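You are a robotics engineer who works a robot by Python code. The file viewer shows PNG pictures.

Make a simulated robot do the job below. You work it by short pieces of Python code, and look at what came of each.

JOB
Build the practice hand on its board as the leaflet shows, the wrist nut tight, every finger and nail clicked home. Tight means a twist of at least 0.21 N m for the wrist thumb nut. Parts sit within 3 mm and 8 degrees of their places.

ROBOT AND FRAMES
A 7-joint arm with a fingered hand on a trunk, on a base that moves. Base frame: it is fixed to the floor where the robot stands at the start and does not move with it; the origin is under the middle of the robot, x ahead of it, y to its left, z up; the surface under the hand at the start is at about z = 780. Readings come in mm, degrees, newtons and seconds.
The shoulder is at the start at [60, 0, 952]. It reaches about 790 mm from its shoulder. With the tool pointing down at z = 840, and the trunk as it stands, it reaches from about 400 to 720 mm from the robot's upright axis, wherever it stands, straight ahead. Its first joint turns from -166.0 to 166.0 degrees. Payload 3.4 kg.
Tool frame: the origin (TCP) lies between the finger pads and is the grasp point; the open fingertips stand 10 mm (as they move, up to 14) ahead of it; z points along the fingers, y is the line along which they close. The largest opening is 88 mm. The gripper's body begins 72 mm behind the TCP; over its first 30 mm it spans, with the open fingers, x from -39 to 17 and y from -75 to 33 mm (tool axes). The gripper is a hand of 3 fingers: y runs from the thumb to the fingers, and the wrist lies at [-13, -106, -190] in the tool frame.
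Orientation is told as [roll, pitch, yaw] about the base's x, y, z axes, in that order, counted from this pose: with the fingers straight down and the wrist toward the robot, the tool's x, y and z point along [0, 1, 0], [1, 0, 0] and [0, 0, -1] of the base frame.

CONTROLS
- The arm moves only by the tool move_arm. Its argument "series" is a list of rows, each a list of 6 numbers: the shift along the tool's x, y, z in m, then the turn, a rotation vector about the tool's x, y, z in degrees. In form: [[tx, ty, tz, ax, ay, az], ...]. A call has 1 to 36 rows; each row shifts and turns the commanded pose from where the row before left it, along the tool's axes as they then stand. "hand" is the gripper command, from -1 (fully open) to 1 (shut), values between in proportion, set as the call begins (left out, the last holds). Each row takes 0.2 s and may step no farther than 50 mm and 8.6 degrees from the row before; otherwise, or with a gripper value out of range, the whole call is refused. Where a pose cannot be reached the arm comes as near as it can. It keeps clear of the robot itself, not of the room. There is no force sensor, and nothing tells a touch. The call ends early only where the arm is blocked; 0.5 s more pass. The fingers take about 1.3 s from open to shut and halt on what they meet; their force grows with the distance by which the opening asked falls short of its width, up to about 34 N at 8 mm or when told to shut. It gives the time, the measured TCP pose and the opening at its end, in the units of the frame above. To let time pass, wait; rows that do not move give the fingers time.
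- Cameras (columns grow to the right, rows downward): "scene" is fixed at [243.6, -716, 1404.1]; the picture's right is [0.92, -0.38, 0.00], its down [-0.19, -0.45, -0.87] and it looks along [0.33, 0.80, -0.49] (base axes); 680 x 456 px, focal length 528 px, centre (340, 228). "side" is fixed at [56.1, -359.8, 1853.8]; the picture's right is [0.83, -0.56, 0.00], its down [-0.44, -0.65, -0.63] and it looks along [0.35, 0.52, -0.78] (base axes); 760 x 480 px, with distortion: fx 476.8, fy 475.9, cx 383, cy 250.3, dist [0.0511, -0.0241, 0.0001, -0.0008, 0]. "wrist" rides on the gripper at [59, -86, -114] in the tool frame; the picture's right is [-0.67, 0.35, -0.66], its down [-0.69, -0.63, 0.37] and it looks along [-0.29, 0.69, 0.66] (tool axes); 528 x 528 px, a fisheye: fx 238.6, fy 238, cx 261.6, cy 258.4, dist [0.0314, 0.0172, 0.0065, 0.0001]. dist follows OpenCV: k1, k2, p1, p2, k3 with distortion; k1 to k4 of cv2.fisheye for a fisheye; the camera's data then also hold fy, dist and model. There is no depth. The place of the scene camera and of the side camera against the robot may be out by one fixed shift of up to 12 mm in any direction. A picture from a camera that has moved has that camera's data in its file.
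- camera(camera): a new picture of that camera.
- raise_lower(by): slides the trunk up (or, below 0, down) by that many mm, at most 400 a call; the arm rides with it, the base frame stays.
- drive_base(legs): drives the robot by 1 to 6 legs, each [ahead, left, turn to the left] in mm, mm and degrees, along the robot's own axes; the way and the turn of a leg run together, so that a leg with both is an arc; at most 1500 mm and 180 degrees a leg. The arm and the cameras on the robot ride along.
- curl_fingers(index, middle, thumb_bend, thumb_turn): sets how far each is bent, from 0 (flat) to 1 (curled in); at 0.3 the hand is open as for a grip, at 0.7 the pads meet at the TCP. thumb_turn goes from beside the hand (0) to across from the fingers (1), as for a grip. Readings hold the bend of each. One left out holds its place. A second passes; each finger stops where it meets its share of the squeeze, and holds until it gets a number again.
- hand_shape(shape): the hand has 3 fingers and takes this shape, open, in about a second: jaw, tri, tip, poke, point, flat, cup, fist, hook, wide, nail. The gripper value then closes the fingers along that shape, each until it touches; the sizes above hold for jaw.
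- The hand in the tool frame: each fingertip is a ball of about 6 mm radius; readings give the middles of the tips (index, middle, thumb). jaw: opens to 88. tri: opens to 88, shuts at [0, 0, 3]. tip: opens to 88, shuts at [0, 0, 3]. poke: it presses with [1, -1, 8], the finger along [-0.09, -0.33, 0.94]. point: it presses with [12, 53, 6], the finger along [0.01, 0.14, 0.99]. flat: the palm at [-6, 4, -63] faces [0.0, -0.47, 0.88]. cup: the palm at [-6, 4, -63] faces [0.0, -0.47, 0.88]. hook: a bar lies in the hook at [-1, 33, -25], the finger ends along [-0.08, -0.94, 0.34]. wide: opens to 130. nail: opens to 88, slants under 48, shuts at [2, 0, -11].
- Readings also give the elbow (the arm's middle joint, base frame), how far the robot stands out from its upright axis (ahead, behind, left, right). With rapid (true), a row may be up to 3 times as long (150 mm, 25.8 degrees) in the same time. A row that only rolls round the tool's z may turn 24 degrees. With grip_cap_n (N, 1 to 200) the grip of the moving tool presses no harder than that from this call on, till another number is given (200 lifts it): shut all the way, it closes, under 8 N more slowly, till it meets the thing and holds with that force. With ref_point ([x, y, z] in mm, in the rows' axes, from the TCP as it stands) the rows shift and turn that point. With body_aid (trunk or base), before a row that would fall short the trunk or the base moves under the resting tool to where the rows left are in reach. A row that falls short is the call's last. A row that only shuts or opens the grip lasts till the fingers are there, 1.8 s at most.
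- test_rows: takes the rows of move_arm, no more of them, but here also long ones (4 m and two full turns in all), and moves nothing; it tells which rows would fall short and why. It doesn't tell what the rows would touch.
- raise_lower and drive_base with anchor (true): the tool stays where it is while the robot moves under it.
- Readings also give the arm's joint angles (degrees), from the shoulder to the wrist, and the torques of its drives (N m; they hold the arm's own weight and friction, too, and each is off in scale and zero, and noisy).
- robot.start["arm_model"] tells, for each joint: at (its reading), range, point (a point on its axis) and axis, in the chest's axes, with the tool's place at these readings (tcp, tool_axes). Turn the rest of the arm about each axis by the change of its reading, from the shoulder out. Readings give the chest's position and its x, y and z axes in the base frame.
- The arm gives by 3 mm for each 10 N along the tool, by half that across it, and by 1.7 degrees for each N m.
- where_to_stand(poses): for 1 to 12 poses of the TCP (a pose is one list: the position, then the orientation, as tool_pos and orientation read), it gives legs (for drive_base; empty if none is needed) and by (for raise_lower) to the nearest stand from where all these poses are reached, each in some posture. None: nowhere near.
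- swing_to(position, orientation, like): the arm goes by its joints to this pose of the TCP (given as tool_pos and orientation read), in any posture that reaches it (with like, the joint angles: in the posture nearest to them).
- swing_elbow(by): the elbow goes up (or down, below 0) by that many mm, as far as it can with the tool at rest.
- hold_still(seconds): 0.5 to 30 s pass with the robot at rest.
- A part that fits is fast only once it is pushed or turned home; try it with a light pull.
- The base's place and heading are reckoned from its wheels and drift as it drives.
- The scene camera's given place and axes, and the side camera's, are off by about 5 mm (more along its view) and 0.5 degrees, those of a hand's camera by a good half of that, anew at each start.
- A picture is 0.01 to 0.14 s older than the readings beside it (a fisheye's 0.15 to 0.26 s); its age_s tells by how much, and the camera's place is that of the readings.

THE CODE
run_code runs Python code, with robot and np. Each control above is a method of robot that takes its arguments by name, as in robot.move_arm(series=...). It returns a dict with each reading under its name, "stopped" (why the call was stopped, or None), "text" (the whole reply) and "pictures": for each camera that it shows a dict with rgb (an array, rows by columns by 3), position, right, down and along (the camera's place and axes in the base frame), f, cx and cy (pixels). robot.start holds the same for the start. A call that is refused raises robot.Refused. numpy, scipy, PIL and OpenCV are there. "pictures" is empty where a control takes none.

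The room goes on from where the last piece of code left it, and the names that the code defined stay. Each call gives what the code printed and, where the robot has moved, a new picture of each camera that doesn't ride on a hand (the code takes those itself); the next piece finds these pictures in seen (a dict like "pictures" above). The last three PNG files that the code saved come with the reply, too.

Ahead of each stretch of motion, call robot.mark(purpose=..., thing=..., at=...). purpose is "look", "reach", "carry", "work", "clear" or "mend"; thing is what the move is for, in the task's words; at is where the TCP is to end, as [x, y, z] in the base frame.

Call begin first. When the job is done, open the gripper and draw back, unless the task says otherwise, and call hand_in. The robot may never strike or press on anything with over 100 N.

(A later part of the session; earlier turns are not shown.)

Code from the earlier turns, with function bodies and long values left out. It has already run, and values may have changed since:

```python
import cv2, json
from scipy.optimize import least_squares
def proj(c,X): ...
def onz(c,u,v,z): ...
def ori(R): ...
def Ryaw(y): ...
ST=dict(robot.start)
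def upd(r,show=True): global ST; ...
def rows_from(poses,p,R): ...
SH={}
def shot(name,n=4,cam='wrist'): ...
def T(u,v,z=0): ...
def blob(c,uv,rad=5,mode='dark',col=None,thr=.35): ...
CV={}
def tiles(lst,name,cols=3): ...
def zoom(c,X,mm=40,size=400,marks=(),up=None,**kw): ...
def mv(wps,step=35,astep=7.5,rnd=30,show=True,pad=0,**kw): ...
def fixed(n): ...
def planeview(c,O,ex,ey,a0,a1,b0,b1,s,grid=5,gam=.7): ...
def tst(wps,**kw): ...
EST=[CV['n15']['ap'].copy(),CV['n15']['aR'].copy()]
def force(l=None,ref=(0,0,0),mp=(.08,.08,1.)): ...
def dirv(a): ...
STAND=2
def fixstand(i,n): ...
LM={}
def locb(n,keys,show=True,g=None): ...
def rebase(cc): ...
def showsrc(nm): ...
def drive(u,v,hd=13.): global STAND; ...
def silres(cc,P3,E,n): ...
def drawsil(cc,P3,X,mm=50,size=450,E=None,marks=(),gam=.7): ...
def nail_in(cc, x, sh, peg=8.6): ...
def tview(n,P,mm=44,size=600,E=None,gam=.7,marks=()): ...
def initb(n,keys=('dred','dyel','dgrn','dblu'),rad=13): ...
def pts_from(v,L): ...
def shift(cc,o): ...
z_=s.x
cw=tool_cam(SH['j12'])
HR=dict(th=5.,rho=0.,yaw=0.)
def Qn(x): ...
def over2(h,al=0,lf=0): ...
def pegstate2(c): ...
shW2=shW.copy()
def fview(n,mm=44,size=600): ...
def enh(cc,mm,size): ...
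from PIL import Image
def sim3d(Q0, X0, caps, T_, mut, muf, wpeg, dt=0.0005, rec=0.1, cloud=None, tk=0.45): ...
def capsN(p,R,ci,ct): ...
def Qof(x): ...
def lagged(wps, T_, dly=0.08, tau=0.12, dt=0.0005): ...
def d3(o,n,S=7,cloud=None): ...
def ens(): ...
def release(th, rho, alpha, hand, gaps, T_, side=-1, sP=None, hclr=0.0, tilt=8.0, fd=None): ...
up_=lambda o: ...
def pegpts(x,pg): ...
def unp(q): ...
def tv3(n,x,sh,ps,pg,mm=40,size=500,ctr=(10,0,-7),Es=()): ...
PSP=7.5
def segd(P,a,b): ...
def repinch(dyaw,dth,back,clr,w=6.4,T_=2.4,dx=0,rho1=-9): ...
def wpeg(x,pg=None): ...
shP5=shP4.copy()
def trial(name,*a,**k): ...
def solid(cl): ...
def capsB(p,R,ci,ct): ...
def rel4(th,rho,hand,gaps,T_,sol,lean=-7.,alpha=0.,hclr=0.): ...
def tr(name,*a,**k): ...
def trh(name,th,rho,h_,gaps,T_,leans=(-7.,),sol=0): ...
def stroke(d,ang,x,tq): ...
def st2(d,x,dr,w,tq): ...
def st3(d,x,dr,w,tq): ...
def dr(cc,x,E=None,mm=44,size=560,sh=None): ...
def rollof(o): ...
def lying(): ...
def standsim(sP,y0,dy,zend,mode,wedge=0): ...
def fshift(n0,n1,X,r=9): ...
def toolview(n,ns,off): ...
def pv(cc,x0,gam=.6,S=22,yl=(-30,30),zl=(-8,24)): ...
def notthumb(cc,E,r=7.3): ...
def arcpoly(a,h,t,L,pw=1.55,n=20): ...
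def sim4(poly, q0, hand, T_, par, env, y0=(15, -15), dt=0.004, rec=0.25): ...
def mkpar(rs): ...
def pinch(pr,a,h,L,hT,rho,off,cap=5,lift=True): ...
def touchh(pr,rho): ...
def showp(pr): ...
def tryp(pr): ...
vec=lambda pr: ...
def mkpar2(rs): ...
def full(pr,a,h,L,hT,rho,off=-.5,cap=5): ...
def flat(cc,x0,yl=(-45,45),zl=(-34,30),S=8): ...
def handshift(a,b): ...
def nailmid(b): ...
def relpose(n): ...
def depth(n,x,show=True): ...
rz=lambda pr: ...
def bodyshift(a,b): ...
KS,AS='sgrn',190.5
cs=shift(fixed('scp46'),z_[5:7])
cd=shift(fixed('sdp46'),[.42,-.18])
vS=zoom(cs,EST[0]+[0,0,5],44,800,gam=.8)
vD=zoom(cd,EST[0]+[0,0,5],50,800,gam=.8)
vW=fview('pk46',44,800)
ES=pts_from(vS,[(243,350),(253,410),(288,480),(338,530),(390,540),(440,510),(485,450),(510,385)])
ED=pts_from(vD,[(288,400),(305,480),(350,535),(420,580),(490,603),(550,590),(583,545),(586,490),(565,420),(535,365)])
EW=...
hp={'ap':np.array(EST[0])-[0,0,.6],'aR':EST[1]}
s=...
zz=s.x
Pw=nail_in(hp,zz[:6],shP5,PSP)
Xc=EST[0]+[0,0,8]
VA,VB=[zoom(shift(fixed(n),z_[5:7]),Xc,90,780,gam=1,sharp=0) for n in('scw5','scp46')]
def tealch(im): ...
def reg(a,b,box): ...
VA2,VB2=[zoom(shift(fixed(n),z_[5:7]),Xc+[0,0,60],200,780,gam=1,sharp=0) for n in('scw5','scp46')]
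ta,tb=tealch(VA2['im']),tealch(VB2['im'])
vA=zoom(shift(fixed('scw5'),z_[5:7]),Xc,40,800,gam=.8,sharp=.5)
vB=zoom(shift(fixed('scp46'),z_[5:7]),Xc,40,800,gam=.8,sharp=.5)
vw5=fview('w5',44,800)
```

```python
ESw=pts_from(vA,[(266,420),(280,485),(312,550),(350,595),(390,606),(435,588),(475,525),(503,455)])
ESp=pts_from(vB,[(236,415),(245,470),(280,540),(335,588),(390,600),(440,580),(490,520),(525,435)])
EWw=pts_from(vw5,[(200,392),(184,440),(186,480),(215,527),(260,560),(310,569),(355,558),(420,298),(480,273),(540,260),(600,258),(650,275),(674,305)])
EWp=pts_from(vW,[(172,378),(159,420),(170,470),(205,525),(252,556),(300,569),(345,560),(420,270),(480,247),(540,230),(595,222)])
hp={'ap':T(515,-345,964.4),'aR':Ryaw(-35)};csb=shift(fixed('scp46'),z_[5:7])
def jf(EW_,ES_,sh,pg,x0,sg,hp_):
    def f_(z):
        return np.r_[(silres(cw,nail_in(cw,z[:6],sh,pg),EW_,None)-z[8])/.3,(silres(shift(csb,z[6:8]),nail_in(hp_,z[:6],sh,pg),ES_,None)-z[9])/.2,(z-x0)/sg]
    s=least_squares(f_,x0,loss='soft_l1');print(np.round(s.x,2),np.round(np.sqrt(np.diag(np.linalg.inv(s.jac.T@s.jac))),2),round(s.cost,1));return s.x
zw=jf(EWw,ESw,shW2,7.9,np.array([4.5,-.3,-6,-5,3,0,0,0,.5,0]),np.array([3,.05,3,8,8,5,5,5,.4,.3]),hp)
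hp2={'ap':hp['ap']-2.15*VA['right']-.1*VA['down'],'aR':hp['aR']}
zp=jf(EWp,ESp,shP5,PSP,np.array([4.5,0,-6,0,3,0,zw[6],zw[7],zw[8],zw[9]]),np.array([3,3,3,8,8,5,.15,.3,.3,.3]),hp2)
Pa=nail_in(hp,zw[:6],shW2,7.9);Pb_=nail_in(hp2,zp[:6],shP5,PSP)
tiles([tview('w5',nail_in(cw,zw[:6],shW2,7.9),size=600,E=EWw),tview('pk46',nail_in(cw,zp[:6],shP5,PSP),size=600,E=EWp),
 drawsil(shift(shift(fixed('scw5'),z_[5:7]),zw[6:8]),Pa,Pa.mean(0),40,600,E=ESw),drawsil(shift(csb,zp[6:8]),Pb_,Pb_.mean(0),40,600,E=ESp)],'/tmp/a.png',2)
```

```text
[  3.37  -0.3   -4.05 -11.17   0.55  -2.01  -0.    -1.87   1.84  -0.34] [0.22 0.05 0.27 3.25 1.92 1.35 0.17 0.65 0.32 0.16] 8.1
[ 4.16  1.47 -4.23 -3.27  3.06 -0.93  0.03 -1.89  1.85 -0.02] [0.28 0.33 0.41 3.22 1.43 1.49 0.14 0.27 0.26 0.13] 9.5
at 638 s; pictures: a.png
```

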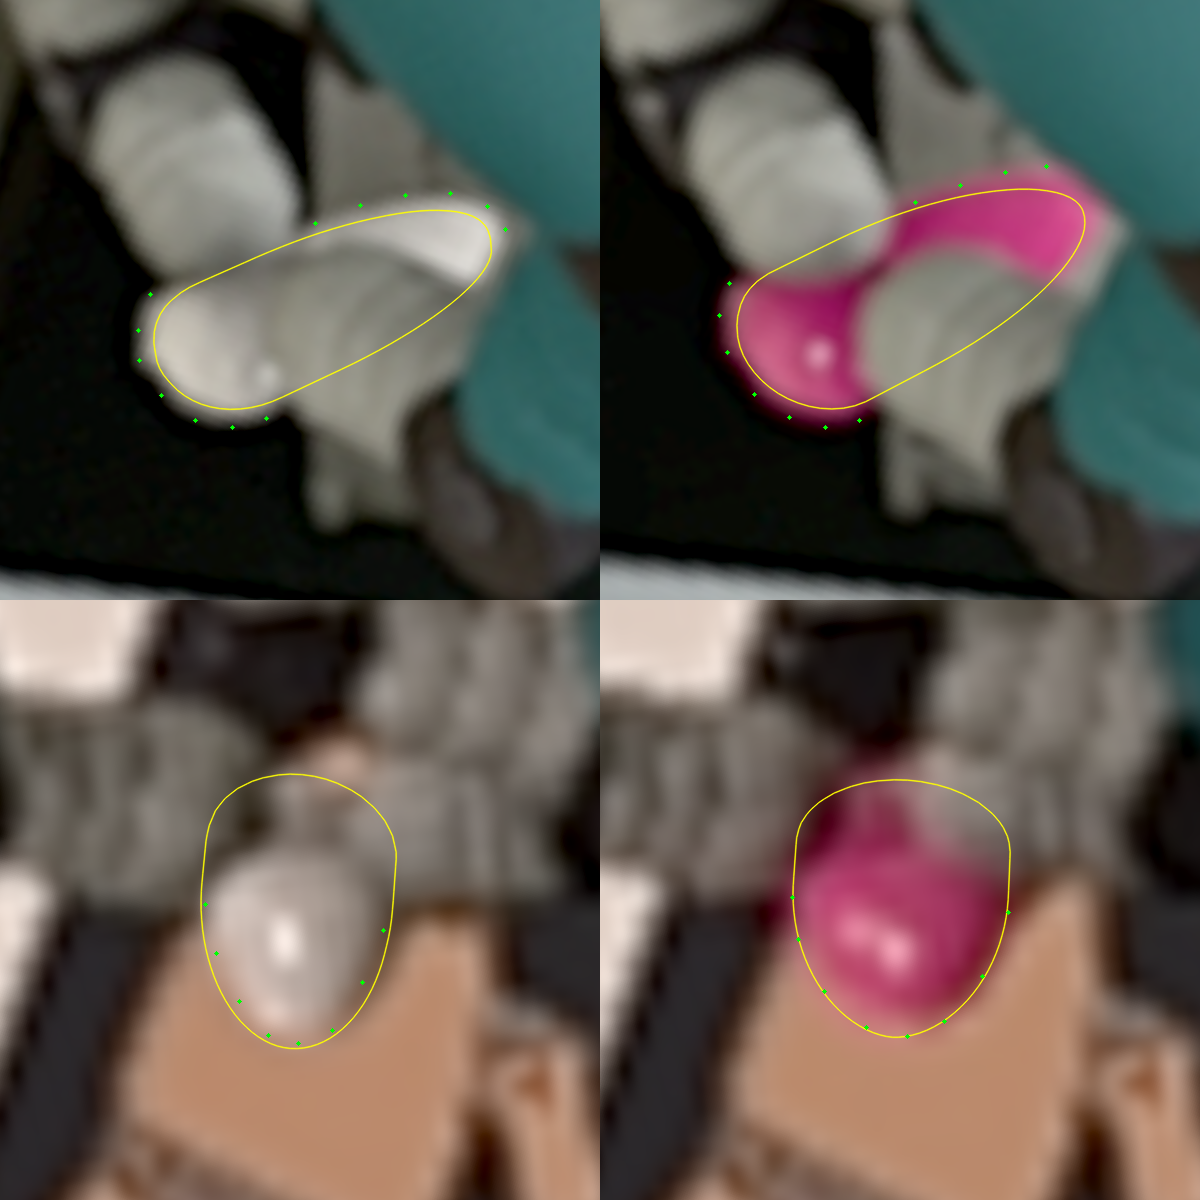

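```python
xin=np.array([5.5,1.0,-6.1,-2,4,0.]);PG=xin[:3].copy();Pn=nail_in(cw,xin,shP5,PSP);HR.update(th=4.,rho=2.,yaw=0.)
pB,RB=over2(17);F0=force()[0];pegstate2({'ap':pB,'aR':RB})
robot.mark(purpose='carry',thing='pink nail',at=[float(v_) for v_ in over2(0)[0]])
drive(70,455)
shot('pk47',8);print(ST['fingertips'],ST['width'])
wp=[(pB+[25,-30,55],Ryaw(-60)),(pB,RB)]
t_=tst(wp,step=45,astep=8.3,rnd=30)
tiles([tview(m,Pn,mm=44,size=600) for m in ['pk46','pk47']],'/tmp/a.png',2)
```

```text
peg root al -0.00 lf 0.18 h 17.00 | tip al 0.00 lf -0.06 nail yaw,pitch(down),roll [ 0.1  0.  -4. ] dF [0. 0. 0.] w 4.9
t 642.3 pos [421.9, 596.0, 964.9] ori [0.1, -0.2, -37.0] w 4.9 stop None 
  q [-30.1, -0.3, -11.9, 107.5, 141.2, -62.4, -97.7] base [-22.2, 467.5, 11.7] trunk [-426.0, 164.0]
stand 12 [ 83.74 446.79] 12.702488209365972
[[2.2, 5.5, -10.3], [-7.4, -1.8, -47.4], [2.6, -11.4, -12.4]] 4.9
9 every row is in reach
fingertips at the last pose, as now bent (base frame): [[209.0, 669.0, 835.0], [195.0, 674.0, 873.0], [205.0, 686.0, 838.0]]
at 642 s; pictures: scene, side, a.png
```

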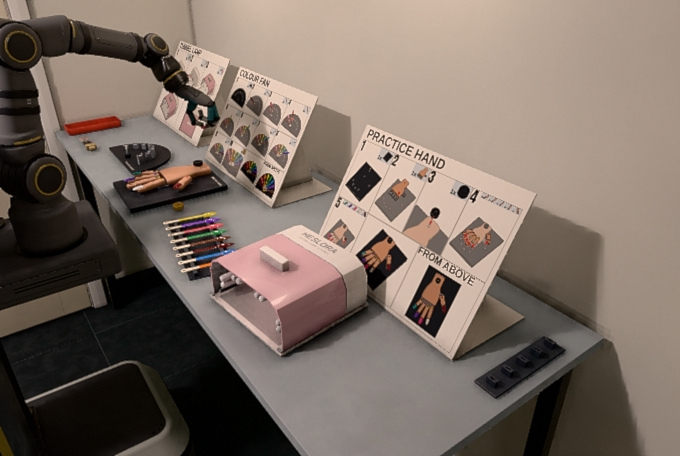

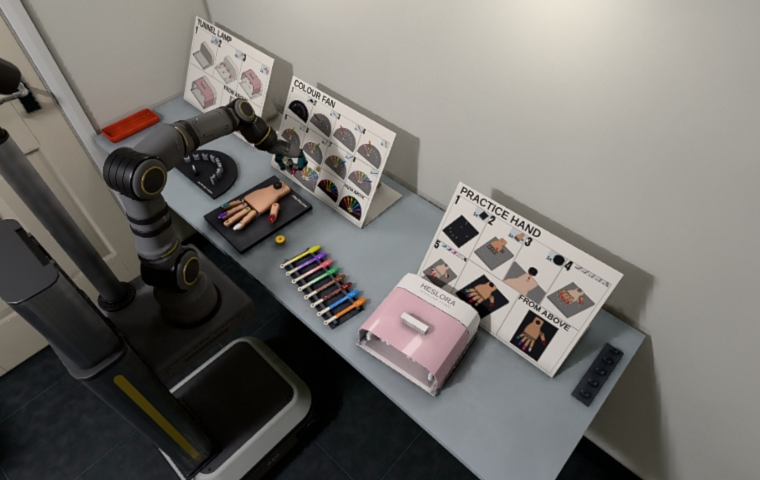

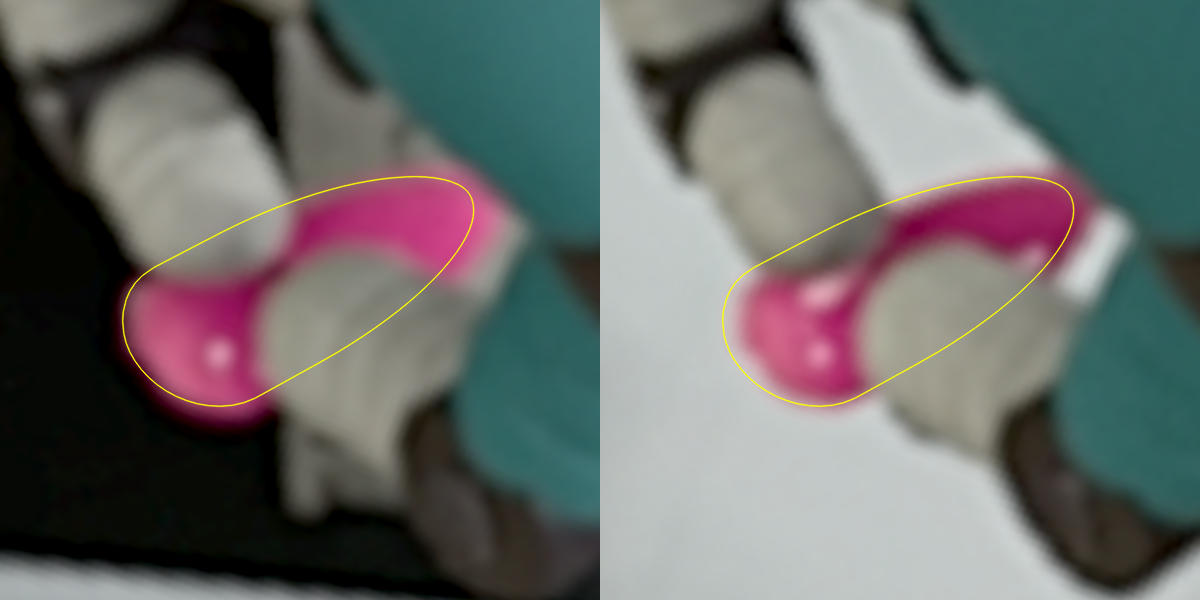

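```python
mv(wp,step=45,astep=8.3,rnd=30,pad=2)
shot('pk48',20);print(ST['fingertips'],ST['width'])
KL=['dred','dyel','dgrn','dblu','dblk','bolt']
c=locb('pk48',KL,g=initb('pk48'));fixstand(STAND,'pk48');c=locb('pk48',KL,g=(c['ap'],c['aR']));F0=force()[0];pegstate2(c)
v=zoom(c,np.array([270,660,820.]),190,900,gam=.8,marks=[LM[q][1] for q in('bolt','dred','sred','dyel','dgrn','dblu','dblk','syel','sgrn','sblu','sblk')]);Image.fromarray(v['im']).save('/tmp/b.png')
tiles([tview(m,Pn,mm=44,size=520,gam=.9) for m in ['pk46','pk47','pk48']],'/tmp/a.png',3)
```

```text
t 645.3 pos [205.4, 672.9, 825.5] ori [4.0, 1.9, -80.9] w 4.9 stop None 
  q [-45.4, 7.9, 9.3, 125.6, 157.2, -77.0, -19.9] base [-22.1, 467.0, 11.7] trunk [-426.0, 164.0]
[[2.2, 5.5, -10.3], [-7.4, -1.8, -47.4], [2.6, -11.4, -12.4]] 4.9
[[-14.0, 7.9, 0.0], [-14.1, 7.8, 0.0], [-14.2, 7.8, 0.0], [-14.3, 7.8, 0.0]]
pk48 d [-14.21   7.56  -0.03  -0.17  -0.06   0.13] sd [0.11 0.18 0.35] {'dred': (0.05, 0.03), 'dyel': (0.0, 0.11), 'dgrn': (0.01, 0.01), 'dblu': (-0.06, 0.02), 'dblk': (0.05, -0.15), 'bolt': (-0.07, -0.01)} 
  at [191.31 672.6  825.4 ] [  4.02   1.68 -79.76] vs est [-11.06   2.52  -0.87]
stand 12 [-10.43  -6.28   1.14] dz -0.03465226843081837
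pk48 d [-0.   -0.   -0.03 -0.16 -0.06  0.  ] sd [0.11 0.18 0.35] {'dred': (0.04, 0.03), 'dyel': (0.01, 0.11), 'dgrn': (0.02, 0.01), 'dblu': (-0.06, 0.02), 'dblk': (0.06, -0.15), 'bolt': (-0.08, -0.01)} 
  at [191.31 672.59 825.41] [  4.02   1.69 -79.76] vs est [-11.07   2.51  -0.86]
peg root al 10.43 lf -4.31 h 16.15 | tip al 10.43 lf -4.53 nail yaw,pitch(down),roll [-0.3  0.  -3.7] dF [0. 0. 0.] w 4.9
at 645 s; pictures: scene, side, b.png, a.png
```

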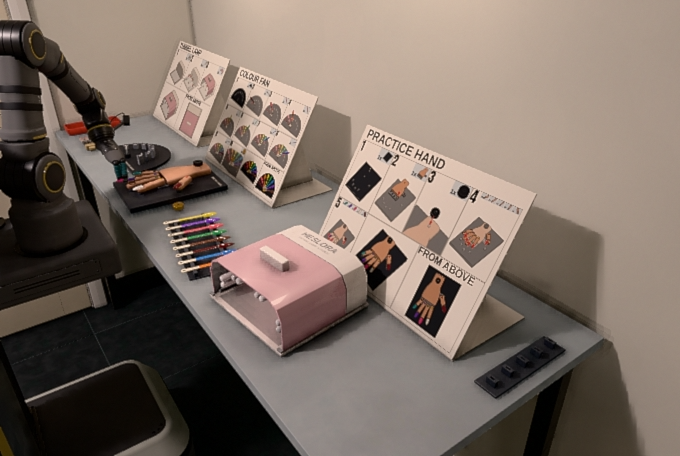

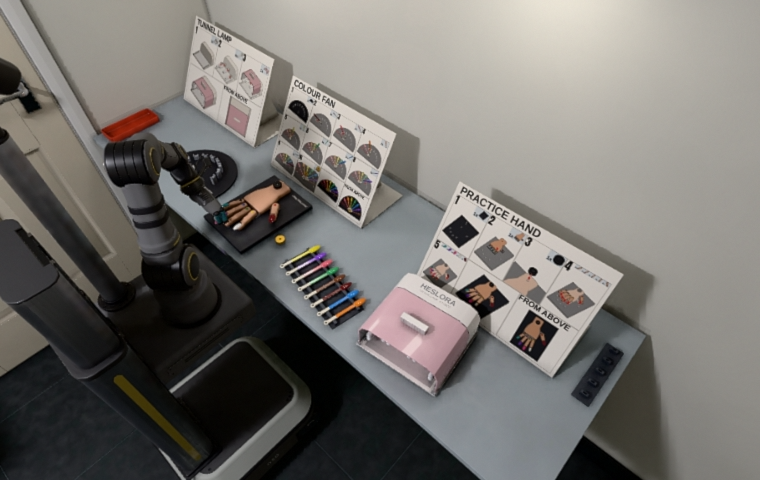

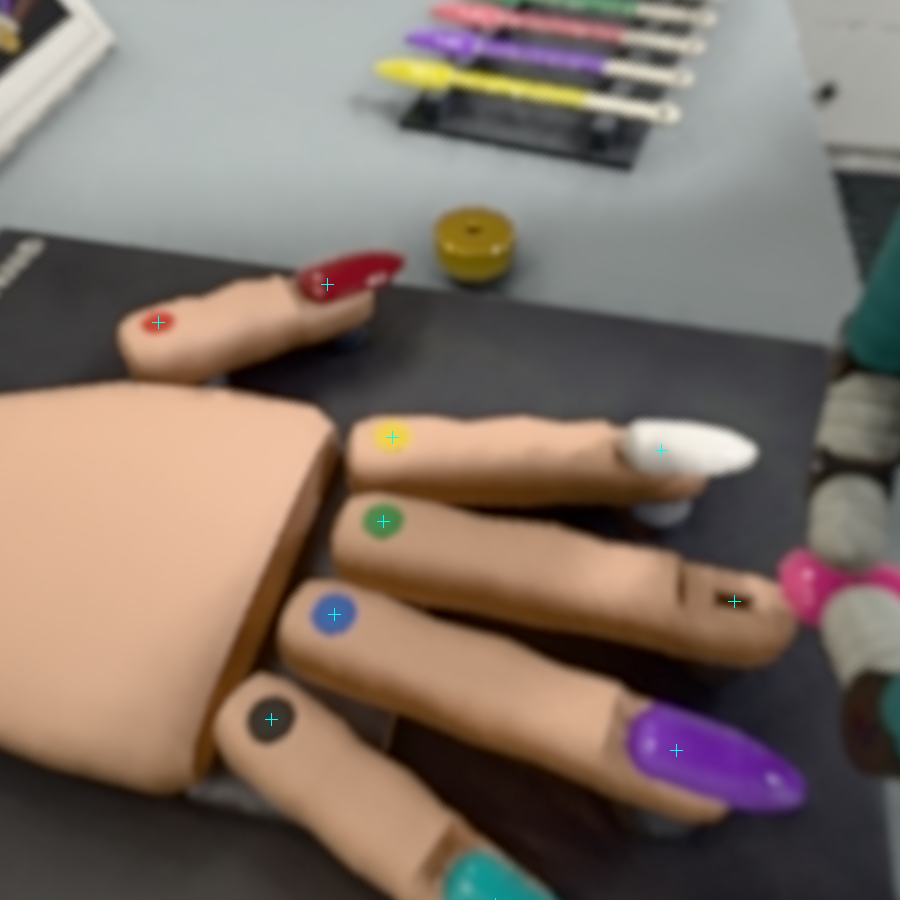

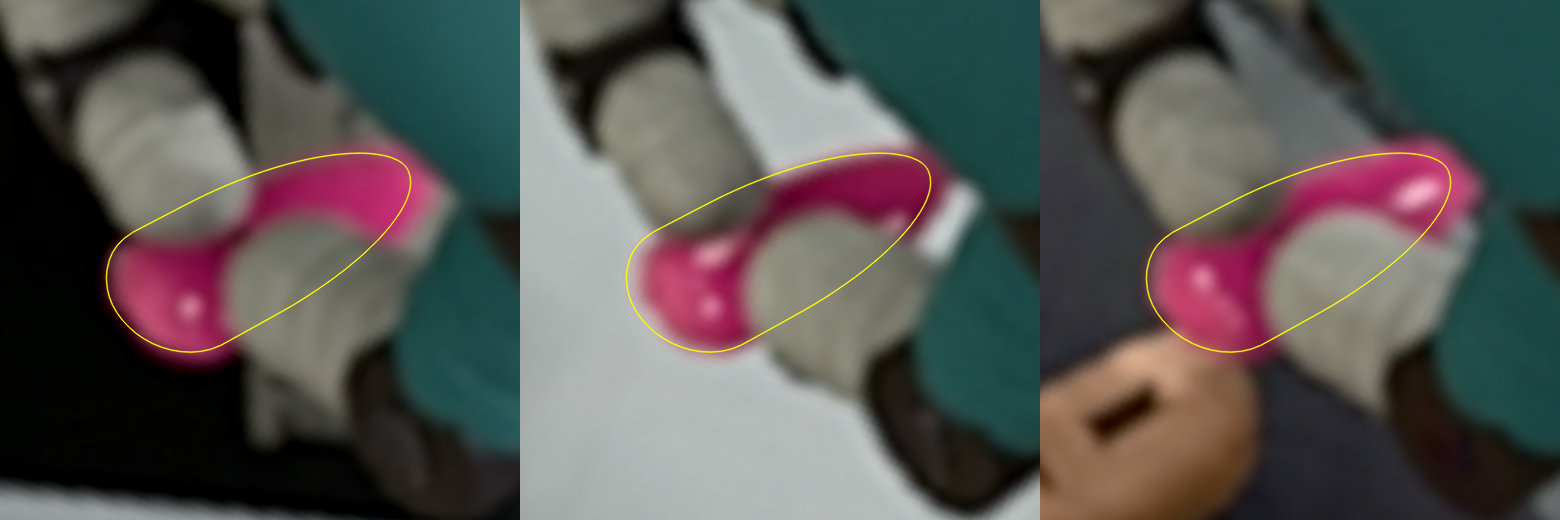

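```python
v48=fview('pk48',44,800);v7b=fview('w7',44,800)
tiles([v7b['im'],v48['im']],'/tmp/a.png',2)
def slotpos(n,key,a):
    cc=CV[n];q=blob(cc,proj(cc,LM[key][1]),7,'dark',thr=.45);X_=onz(cc,*q,LM[key][1][2])-LM[key][1];return np.round([X_@dirv(a),X_@dirv(a+90)],2)
print([(n,slotpos(n,'sgrn',190.5).tolist()) for n in('pk48','w7','w8','w9','k7','h8')],[(n,slotpos(n,'syel',204.).tolist()) for n in('w7','k7','k1','h8')])
for n,key in(('h9','sblk'),('h10','sblk'),('k2','sblu'),('k3','sblu'),('w9','syel'),('w10','syel'),('w11','syel')):
    cc=CV[n];print(n,'slot in tool',np.round(cc['aR'].T@(LM[key][1]-cc['ap']),2),np.round(ori(cc['aR']),1))
tiles([planeview(c,LM[KS][1],dirv(AS),dirv(AS+90),-20,16,-12,12,30,grid=2,gam=.9)],'/tmp/b.png',1)
```

```text
[('pk48', [-0.54, 0.04]), ('w7', [0.01, 0.1]), ('w8', [0.07, 0.13]), ('w9', [-0.02, 0.07]), ('k7', [-0.06, 0.02]), ('h8', [4.39, 9.62])] [('w7', [-0.23, 0.16]), ('k7', [3.3, 10.94]), ('k1', [2.18, 11.75]), ('h8', [2.71, 9.62])]
h9 slot in tool [2.5  0.08 2.84] [  -0.     0.  -102.1]
h10 slot in tool [ 1.64 -0.56 -2.66] [   0.4   -0.1 -102.7]
k2 slot in tool [ 2.5  -2.73  1.  ] [  4.7   0.  -85.5]
k3 slot in tool [ 3.25 -2.72 -4.71] [  4.6   0.  -85.5]
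w9 slot in tool [ 4.58 -2.1  -1.05] [  1.3  -2.4 -64.8]
w10 slot in tool [ 4.52 -0.5  -2.96] [  1.1  -2.4 -64.8]
w11 slot in tool [ 4.5  -0.41 -3.38] [  1.2  -2.4 -64.8]
at 645 s; pictures: a.png, b.png
```

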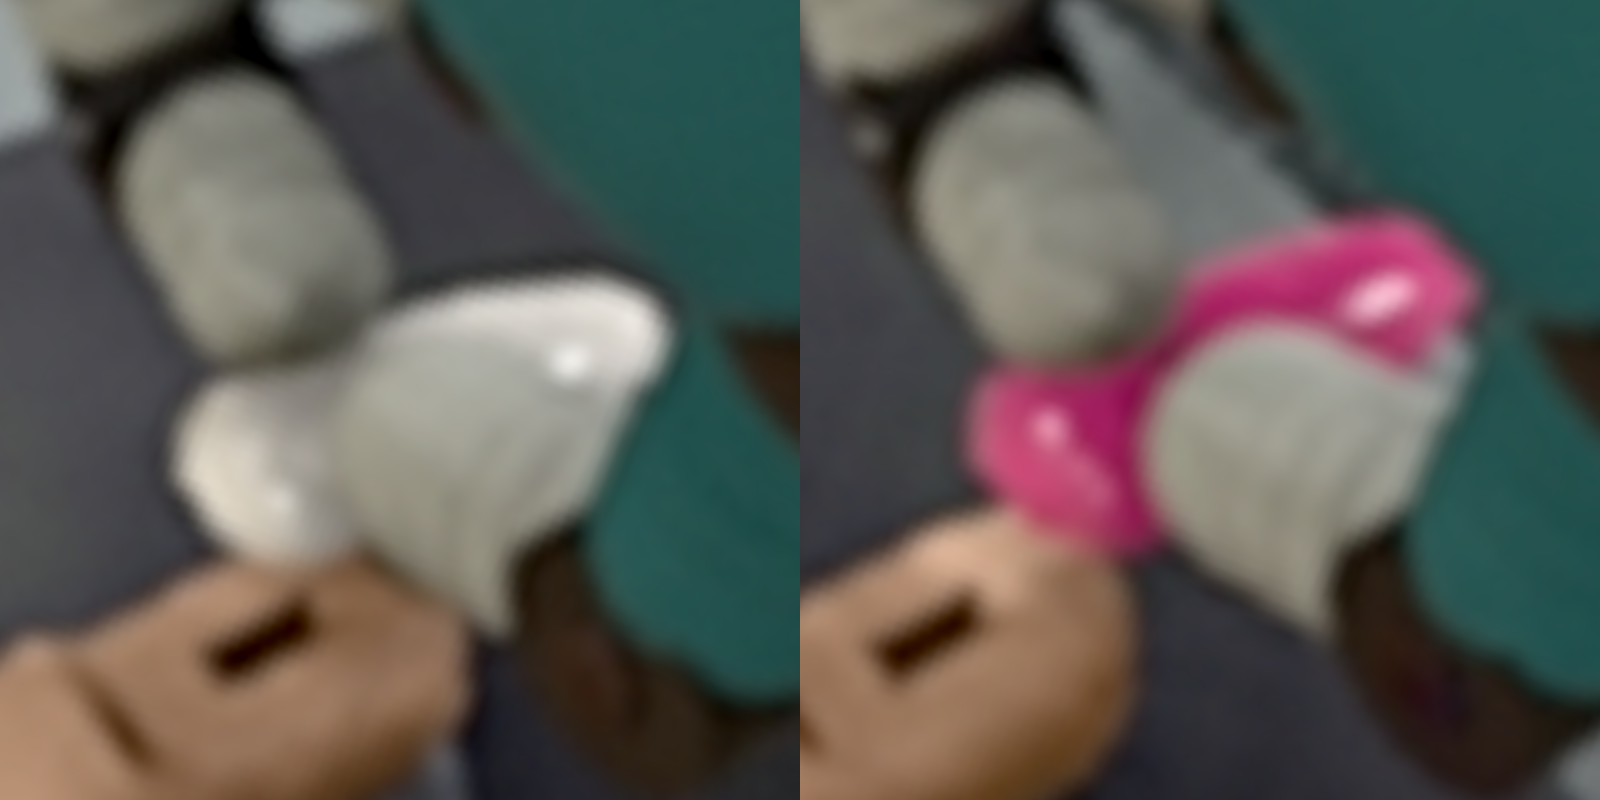

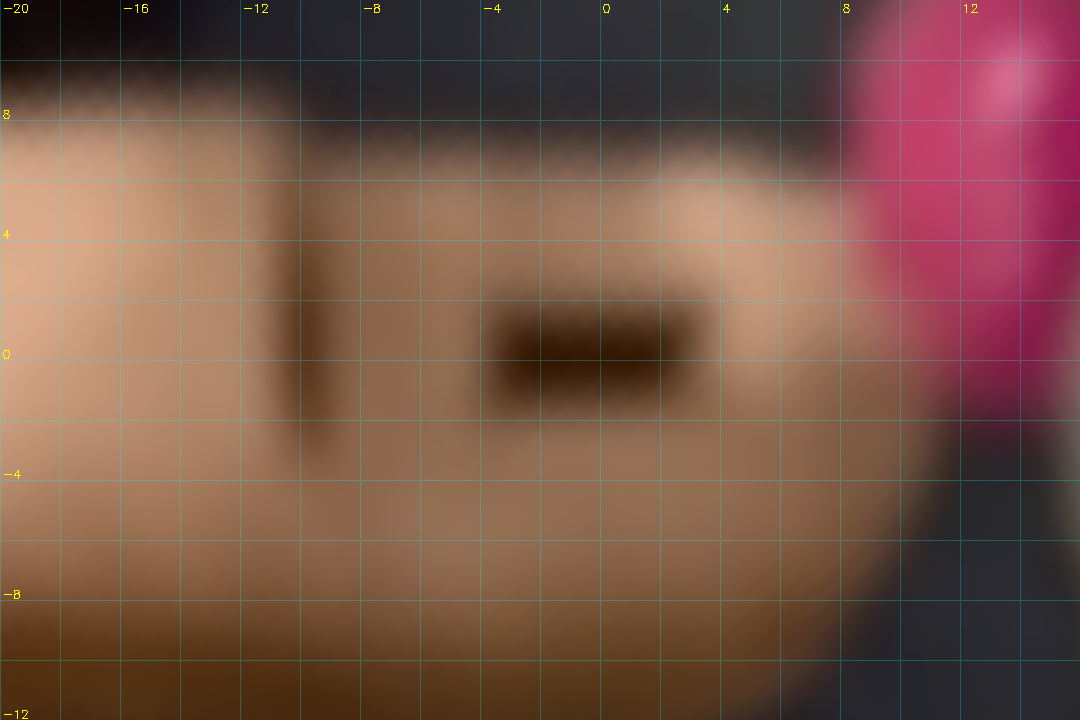

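```python
E7b=pts_from(v7b,[(205,385),(182,425),(173,470),(187,515),(222,548),(265,567),(310,566),(400,303),(450,286),(520,275),(590,271),(640,286),(668,322),(662,365)])
E48=pts_from(v48,[(178,378),(165,425),(170,468),(200,505),(245,535),(290,556),(325,560),(400,265),(460,240),(520,222),(580,213),(680,290),(660,335)])
def wf(E_,sh,pg,x0,sg):
    s=least_squares(lambda z:np.r_[(silres(cw,nail_in(cw,z[:6],sh,pg),E_,None)-z[6])/.3,(z-x0)/sg],x0,loss='soft_l1');print(np.round(s.x,2),np.round(np.sqrt(np.diag(np.linalg.inv(s.jac.T@s.jac))),2),round(s.cost,1));return s.x
a7=wf(E7b,shW2,7.9,np.array([4.5,-.4,-5,-7,2,0,1.2]),np.array([3,.05,3,8,8,2,.6]))
for yy in(0,1.1,2): a48=wf(E48,shP5,PSP,np.array([4.5,yy,-5,-3,3,0,1.2]),np.array([3,.05,3,8,8,3,.6]))
a48=wf(E48,shP5,PSP,np.array([4.5,1.1,-5,-3,3,0,1.2]),np.array([3,.05,3,8,8,3,.6]))
tiles([tview('w7',nail_in(cw,a7[:6],shW2,7.9),size=700,E=E7b),tview('pk48',nail_in(cw,a48[:6],shP5,PSP),size=700,E=E48)],'/tmp/a.png',2)
```

```text
[  4.17  -0.4   -4.16 -11.99  -0.12  -2.99   1.72] [0.28 0.05 0.32 3.49 2.55 2.47 0.36] 2.8
[ 4.48 -0.   -6.38 -5.77  3.27 -0.22  1.87] [0.26 0.05 0.29 3.4  2.29 2.25 0.34] 5.8
[ 3.79  1.1  -4.99 -6.28  3.48 -0.54  2.05] [0.28 0.05 0.33 3.81 2.36 2.38 0.35] 6.3
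[ 3.23  2.   -3.86 -6.56  3.65 -0.8   2.19] [0.29 0.05 0.34 3.9  2.44 2.46 0.36] 6.9
[ 3.79  1.1  -4.99 -6.28  3.48 -0.54  2.05] [0.28 0.05 0.33 3.81 2.36 2.38 0.35] 6.3
at 645 s; pictures: a.png
```

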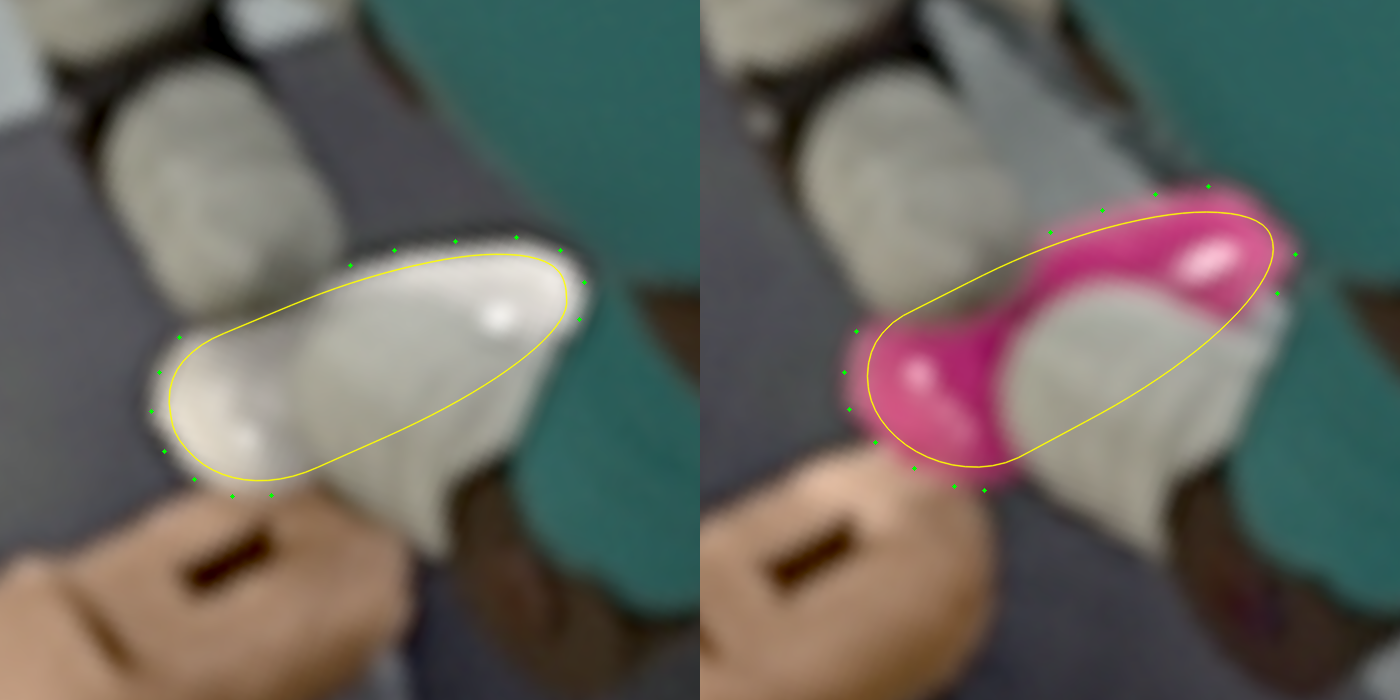

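```python
print({k_:LM[k_][1].round(1).tolist() for k_ in('sgrn','sblu','syel')})
xin=np.array([4.2,1.5,-4.4,-5,3,0.]);PG=xin[:3].copy();Pn=nail_in(cw,a48[:6],shP5,PSP);HR.update(th=3.,rho=2.,yaw=0.)
rebase(c);P_,R_=over2(6.5,-.1,.1);pegstate2({'ap':P_,'aR':R_})
wp=[(P_+[0,0,4],R_),(P_,R_)]
t_=tst(wp,step=6,rnd=2);assert t_['text'].startswith('every')
mv(wp,step=6,rnd=2,pad=2)
shot('pk49',16);c=locb('pk49',KL);pegstate2(c);print(ST['fingertips'],'slot in tool',np.round(c['aR'].T@(LM[KS][1]-c['ap']),2))
tiles([tview(m,Pn,mm=54,size=700,gam=.9) for m in ['pk48','pk49']],'/tmp/a.png',2)
```

```text
{'sgrn': [207.5, 670.0, 815.7], 'sblu': [211.2, 701.9, 815.5], 'syel': [229.3, 638.1, 815.4]}
peg root al -0.10 lf 0.42 h 6.50 | tip al -0.10 lf -0.01 nail yaw,pitch(down),roll [ 0.1  0.  -7. ] dF [0. 0. 0.] w 4.9
4 every row is in reach
fingertips at the last pose, as now bent (base frame): [[221.0, 667.0, 828.0], [208.0, 671.0, 865.0], [217.0, 683.0, 830.0]]
t 646.6 pos [218.5, 674.3, 818.8] ori [3.4, 2.2, -80.9] w 4.9 stop None 
  q [-44.0, 9.6, 8.3, 124.8, 156.4, -75.3, -21.6] base [-22.1, 467.0, 11.7] trunk [-426.0, 164.0]
pk49 d [-0.69 -1.41 -1.05 -0.18 -0.01 -0.02] sd [0.1  0.16 0.33] {'dred': (0.11, 0.09), 'dyel': (0.07, 0.1), 'dgrn': (-0.02, 0.02), 'dblu': (-0.05, -0.02), 'dblk': (0.04, -0.15), 'bolt': (-0.19, -0.02)} 
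  at [203.32 671.55 817.99] [  3.42   1.98 -79.76] vs est [-0.2   1.05  0.35]
peg root al -0.05 lf -0.63 h 6.88 | tip al -0.08 lf -1.05 nail yaw,pitch(down),roll [-0.3  0.4 -7. ] dF [ 0.08  0.01 -0.71] w 4.9
[[2.2, 5.5, -10.3], [-7.4, -1.8, -47.4], [2.6, -11.4, -12.4]] slot in tool [3.74 2.36 2.44]
at 647 s; pictures: scene, side, a.png
```

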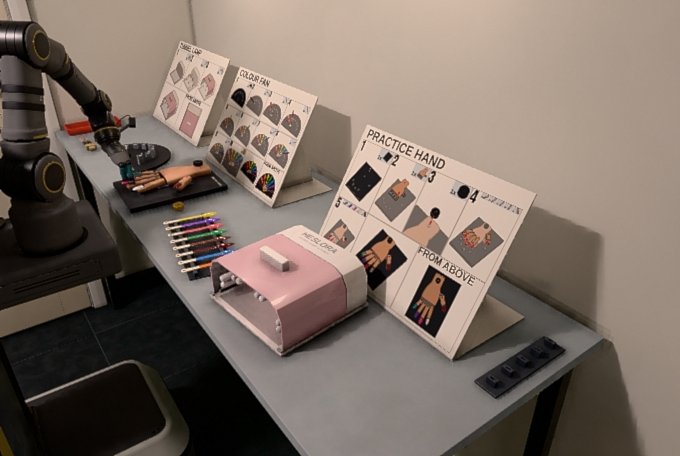

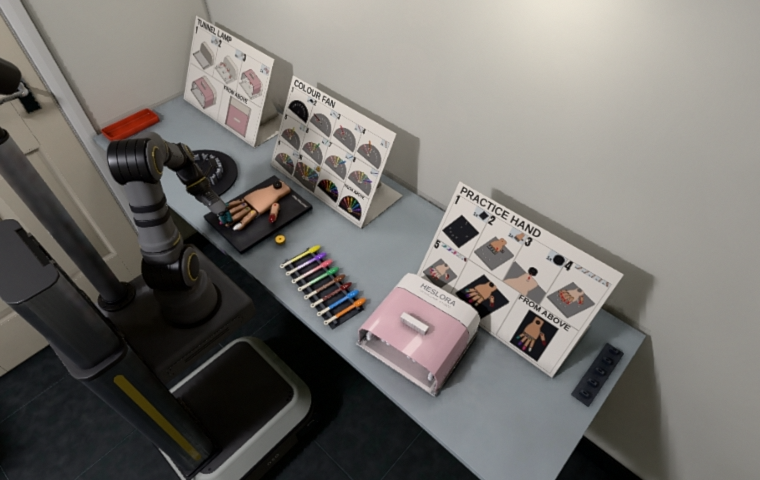

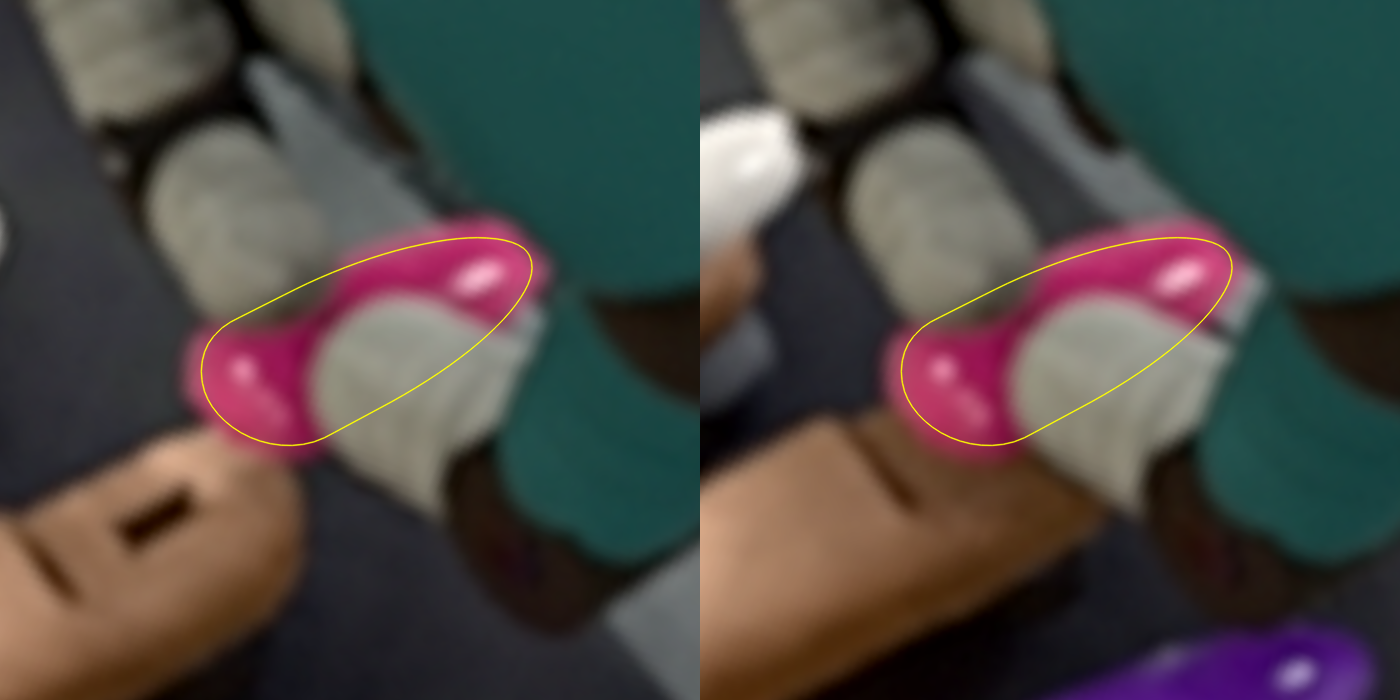

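```python
rebase(c);F0=force()[0]
p1,R1=over2(4.9,-.1,.1)
mv([(p1,R1)],step=3,pad=2)
shot('pk50',16);c=locb('pk50',KL);pegstate2(c);print(ST['fingertips'],'slot in tool',np.round(c['aR'].T@(LM[KS][1]-c['ap']),2))
tiles([tview(m,Pn,mm=54,size=700,gam=.9) for m in ['pk49','pk50']],'/tmp/a.png',2)
```

```text
t 647.4 pos [218.7, 672.2, 815.0] ori [3.1, 2.4, -80.4] w 4.9 stop None 
  q [-43.7, 9.6, 8.2, 125.3, 156.3, -74.6, -22.4] base [-22.1, 467.0, 11.7] trunk [-426.0, 164.0]
pk50 d [-0.43 -0.25 -0.06 -0.12 -0.04  0.01] sd [0.1  0.16 0.32] {'dred': (0.13, 0.02), 'dyel': (-0.0, 0.16), 'dgrn': (-0.02, 0.02), 'dblu': (-0.03, -0.01), 'dblk': (0.05, -0.15), 'bolt': (-0.15, 0.0)} 
  at [203.75 670.82 816.05] [  3.08   2.24 -79.29] vs est [0.23 0.32 0.  ]
peg root al -0.38 lf 0.16 h 4.90 | tip al -0.39 lf -0.28 nail yaw,pitch(down),roll [ 0.2  0.1 -7.2] dF [ 0.44 -0.53 -0.64] w 4.9
[[2.6, 5.9, -11.4], [-7.4, -1.8, -47.4], [2.8, -11.1, -11.7]] slot in tool [3.55 1.53 0.48]
at 647 s; pictures: scene, side, a.png
```

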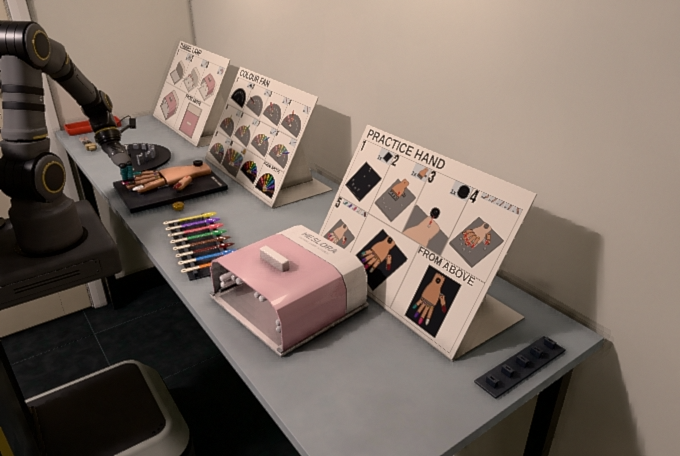

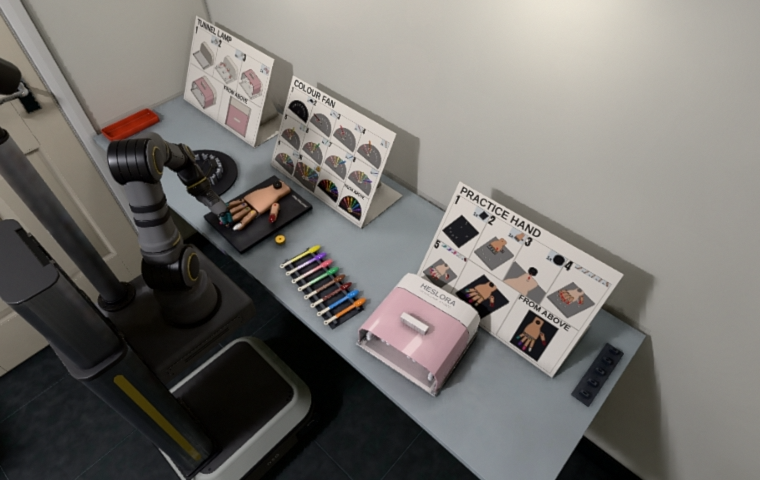

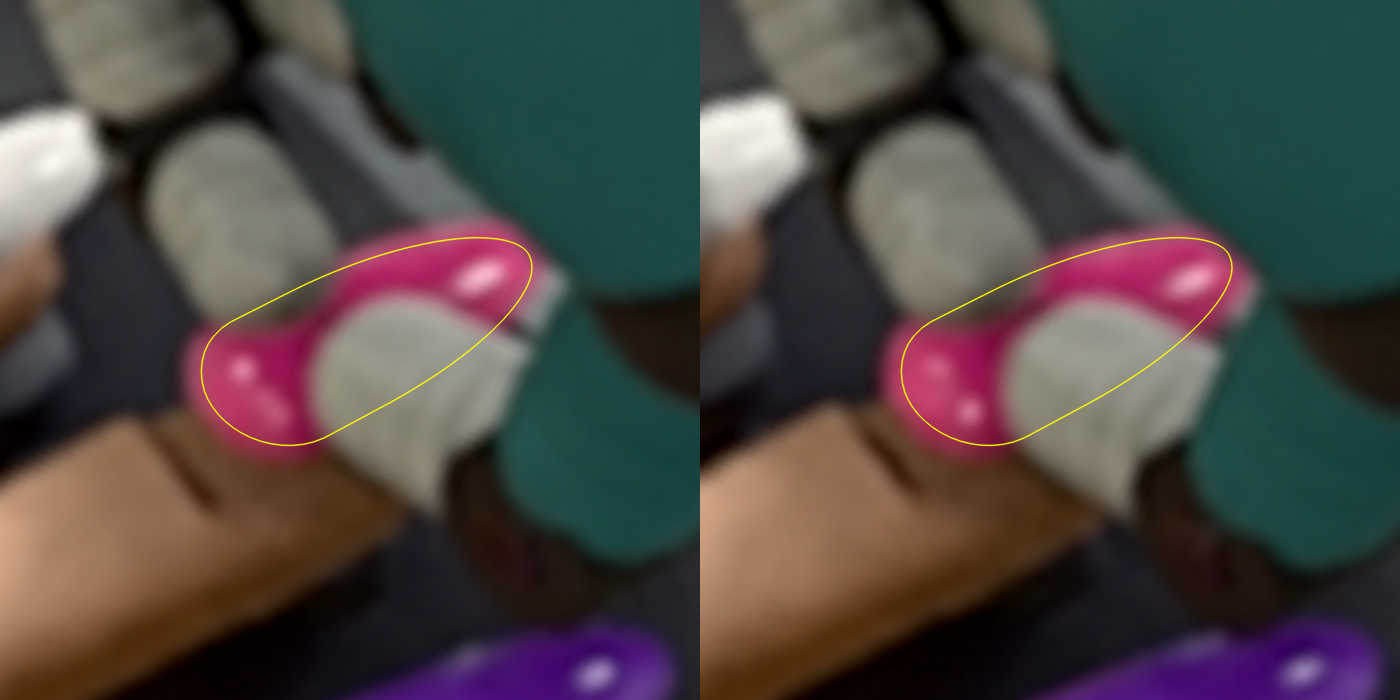

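```python
rebase(c);F0=force()[0];R1=EST[1].copy();P0=EST[0].copy()
W=[P0+[0,0,-1.5]+.15*dirv(AS),P0+[0,0,-3.0]+.2*dirv(AS)]
r=upd(robot.move_arm(series=rows_from([(w,R1) for w in W],P0,R1)+[[0.]*6]*2));EST[0]=W[-1].copy()
shot('pk51',16);c=locb('pk51',KL);pegstate2(c);print(ST['fingertips'],'slot in tool',np.round(c['aR'].T@(LM[KS][1]-c['ap']),2))
tiles([tview(m,Pn,mm=54,size=700,gam=.9) for m in ['pk50','pk51']],'/tmp/a.png',2)
```

```text
t 648.2 pos [217.0, 672.1, 813.5] ori [2.9, 2.2, -80.3] w 4.9 stop None 
  q [-43.7, 10.0, 8.3, 125.4, 156.2, -74.2, -22.1] base [-22.1, 467.0, 11.7] trunk [-426.0, 164.0]
pk51 d [ 0.15 -0.22 -0.04 -0.03 -0.07 -0.04] sd [0.1  0.16 0.31] {'dred': (0.09, 0.0), 'dyel': (-0.02, 0.06), 'dgrn': (0.02, 0.07), 'dblu': (-0.05, -0.04), 'dblk': (0.05, -0.09), 'bolt': (-0.1, 0.02)} 
  at [202.97 670.28 813.39] [  3.     2.21 -79.26] vs est [-0.58 -0.5   0.34]
peg root al 0.47 lf 0.54 h 2.24 | tip al 0.47 lf 0.10 nail yaw,pitch(down),roll [ 0.2  0.  -7.2] dF [ 0.1   0.17 -1.33] w 4.9
[[2.6, 5.9, -11.4], [-7.4, -1.8, -47.4], [3.7, -10.6, -11.7]] slot in tool [ 4.55  1.05 -2.12]
at 648 s; pictures: scene, side, a.png
```

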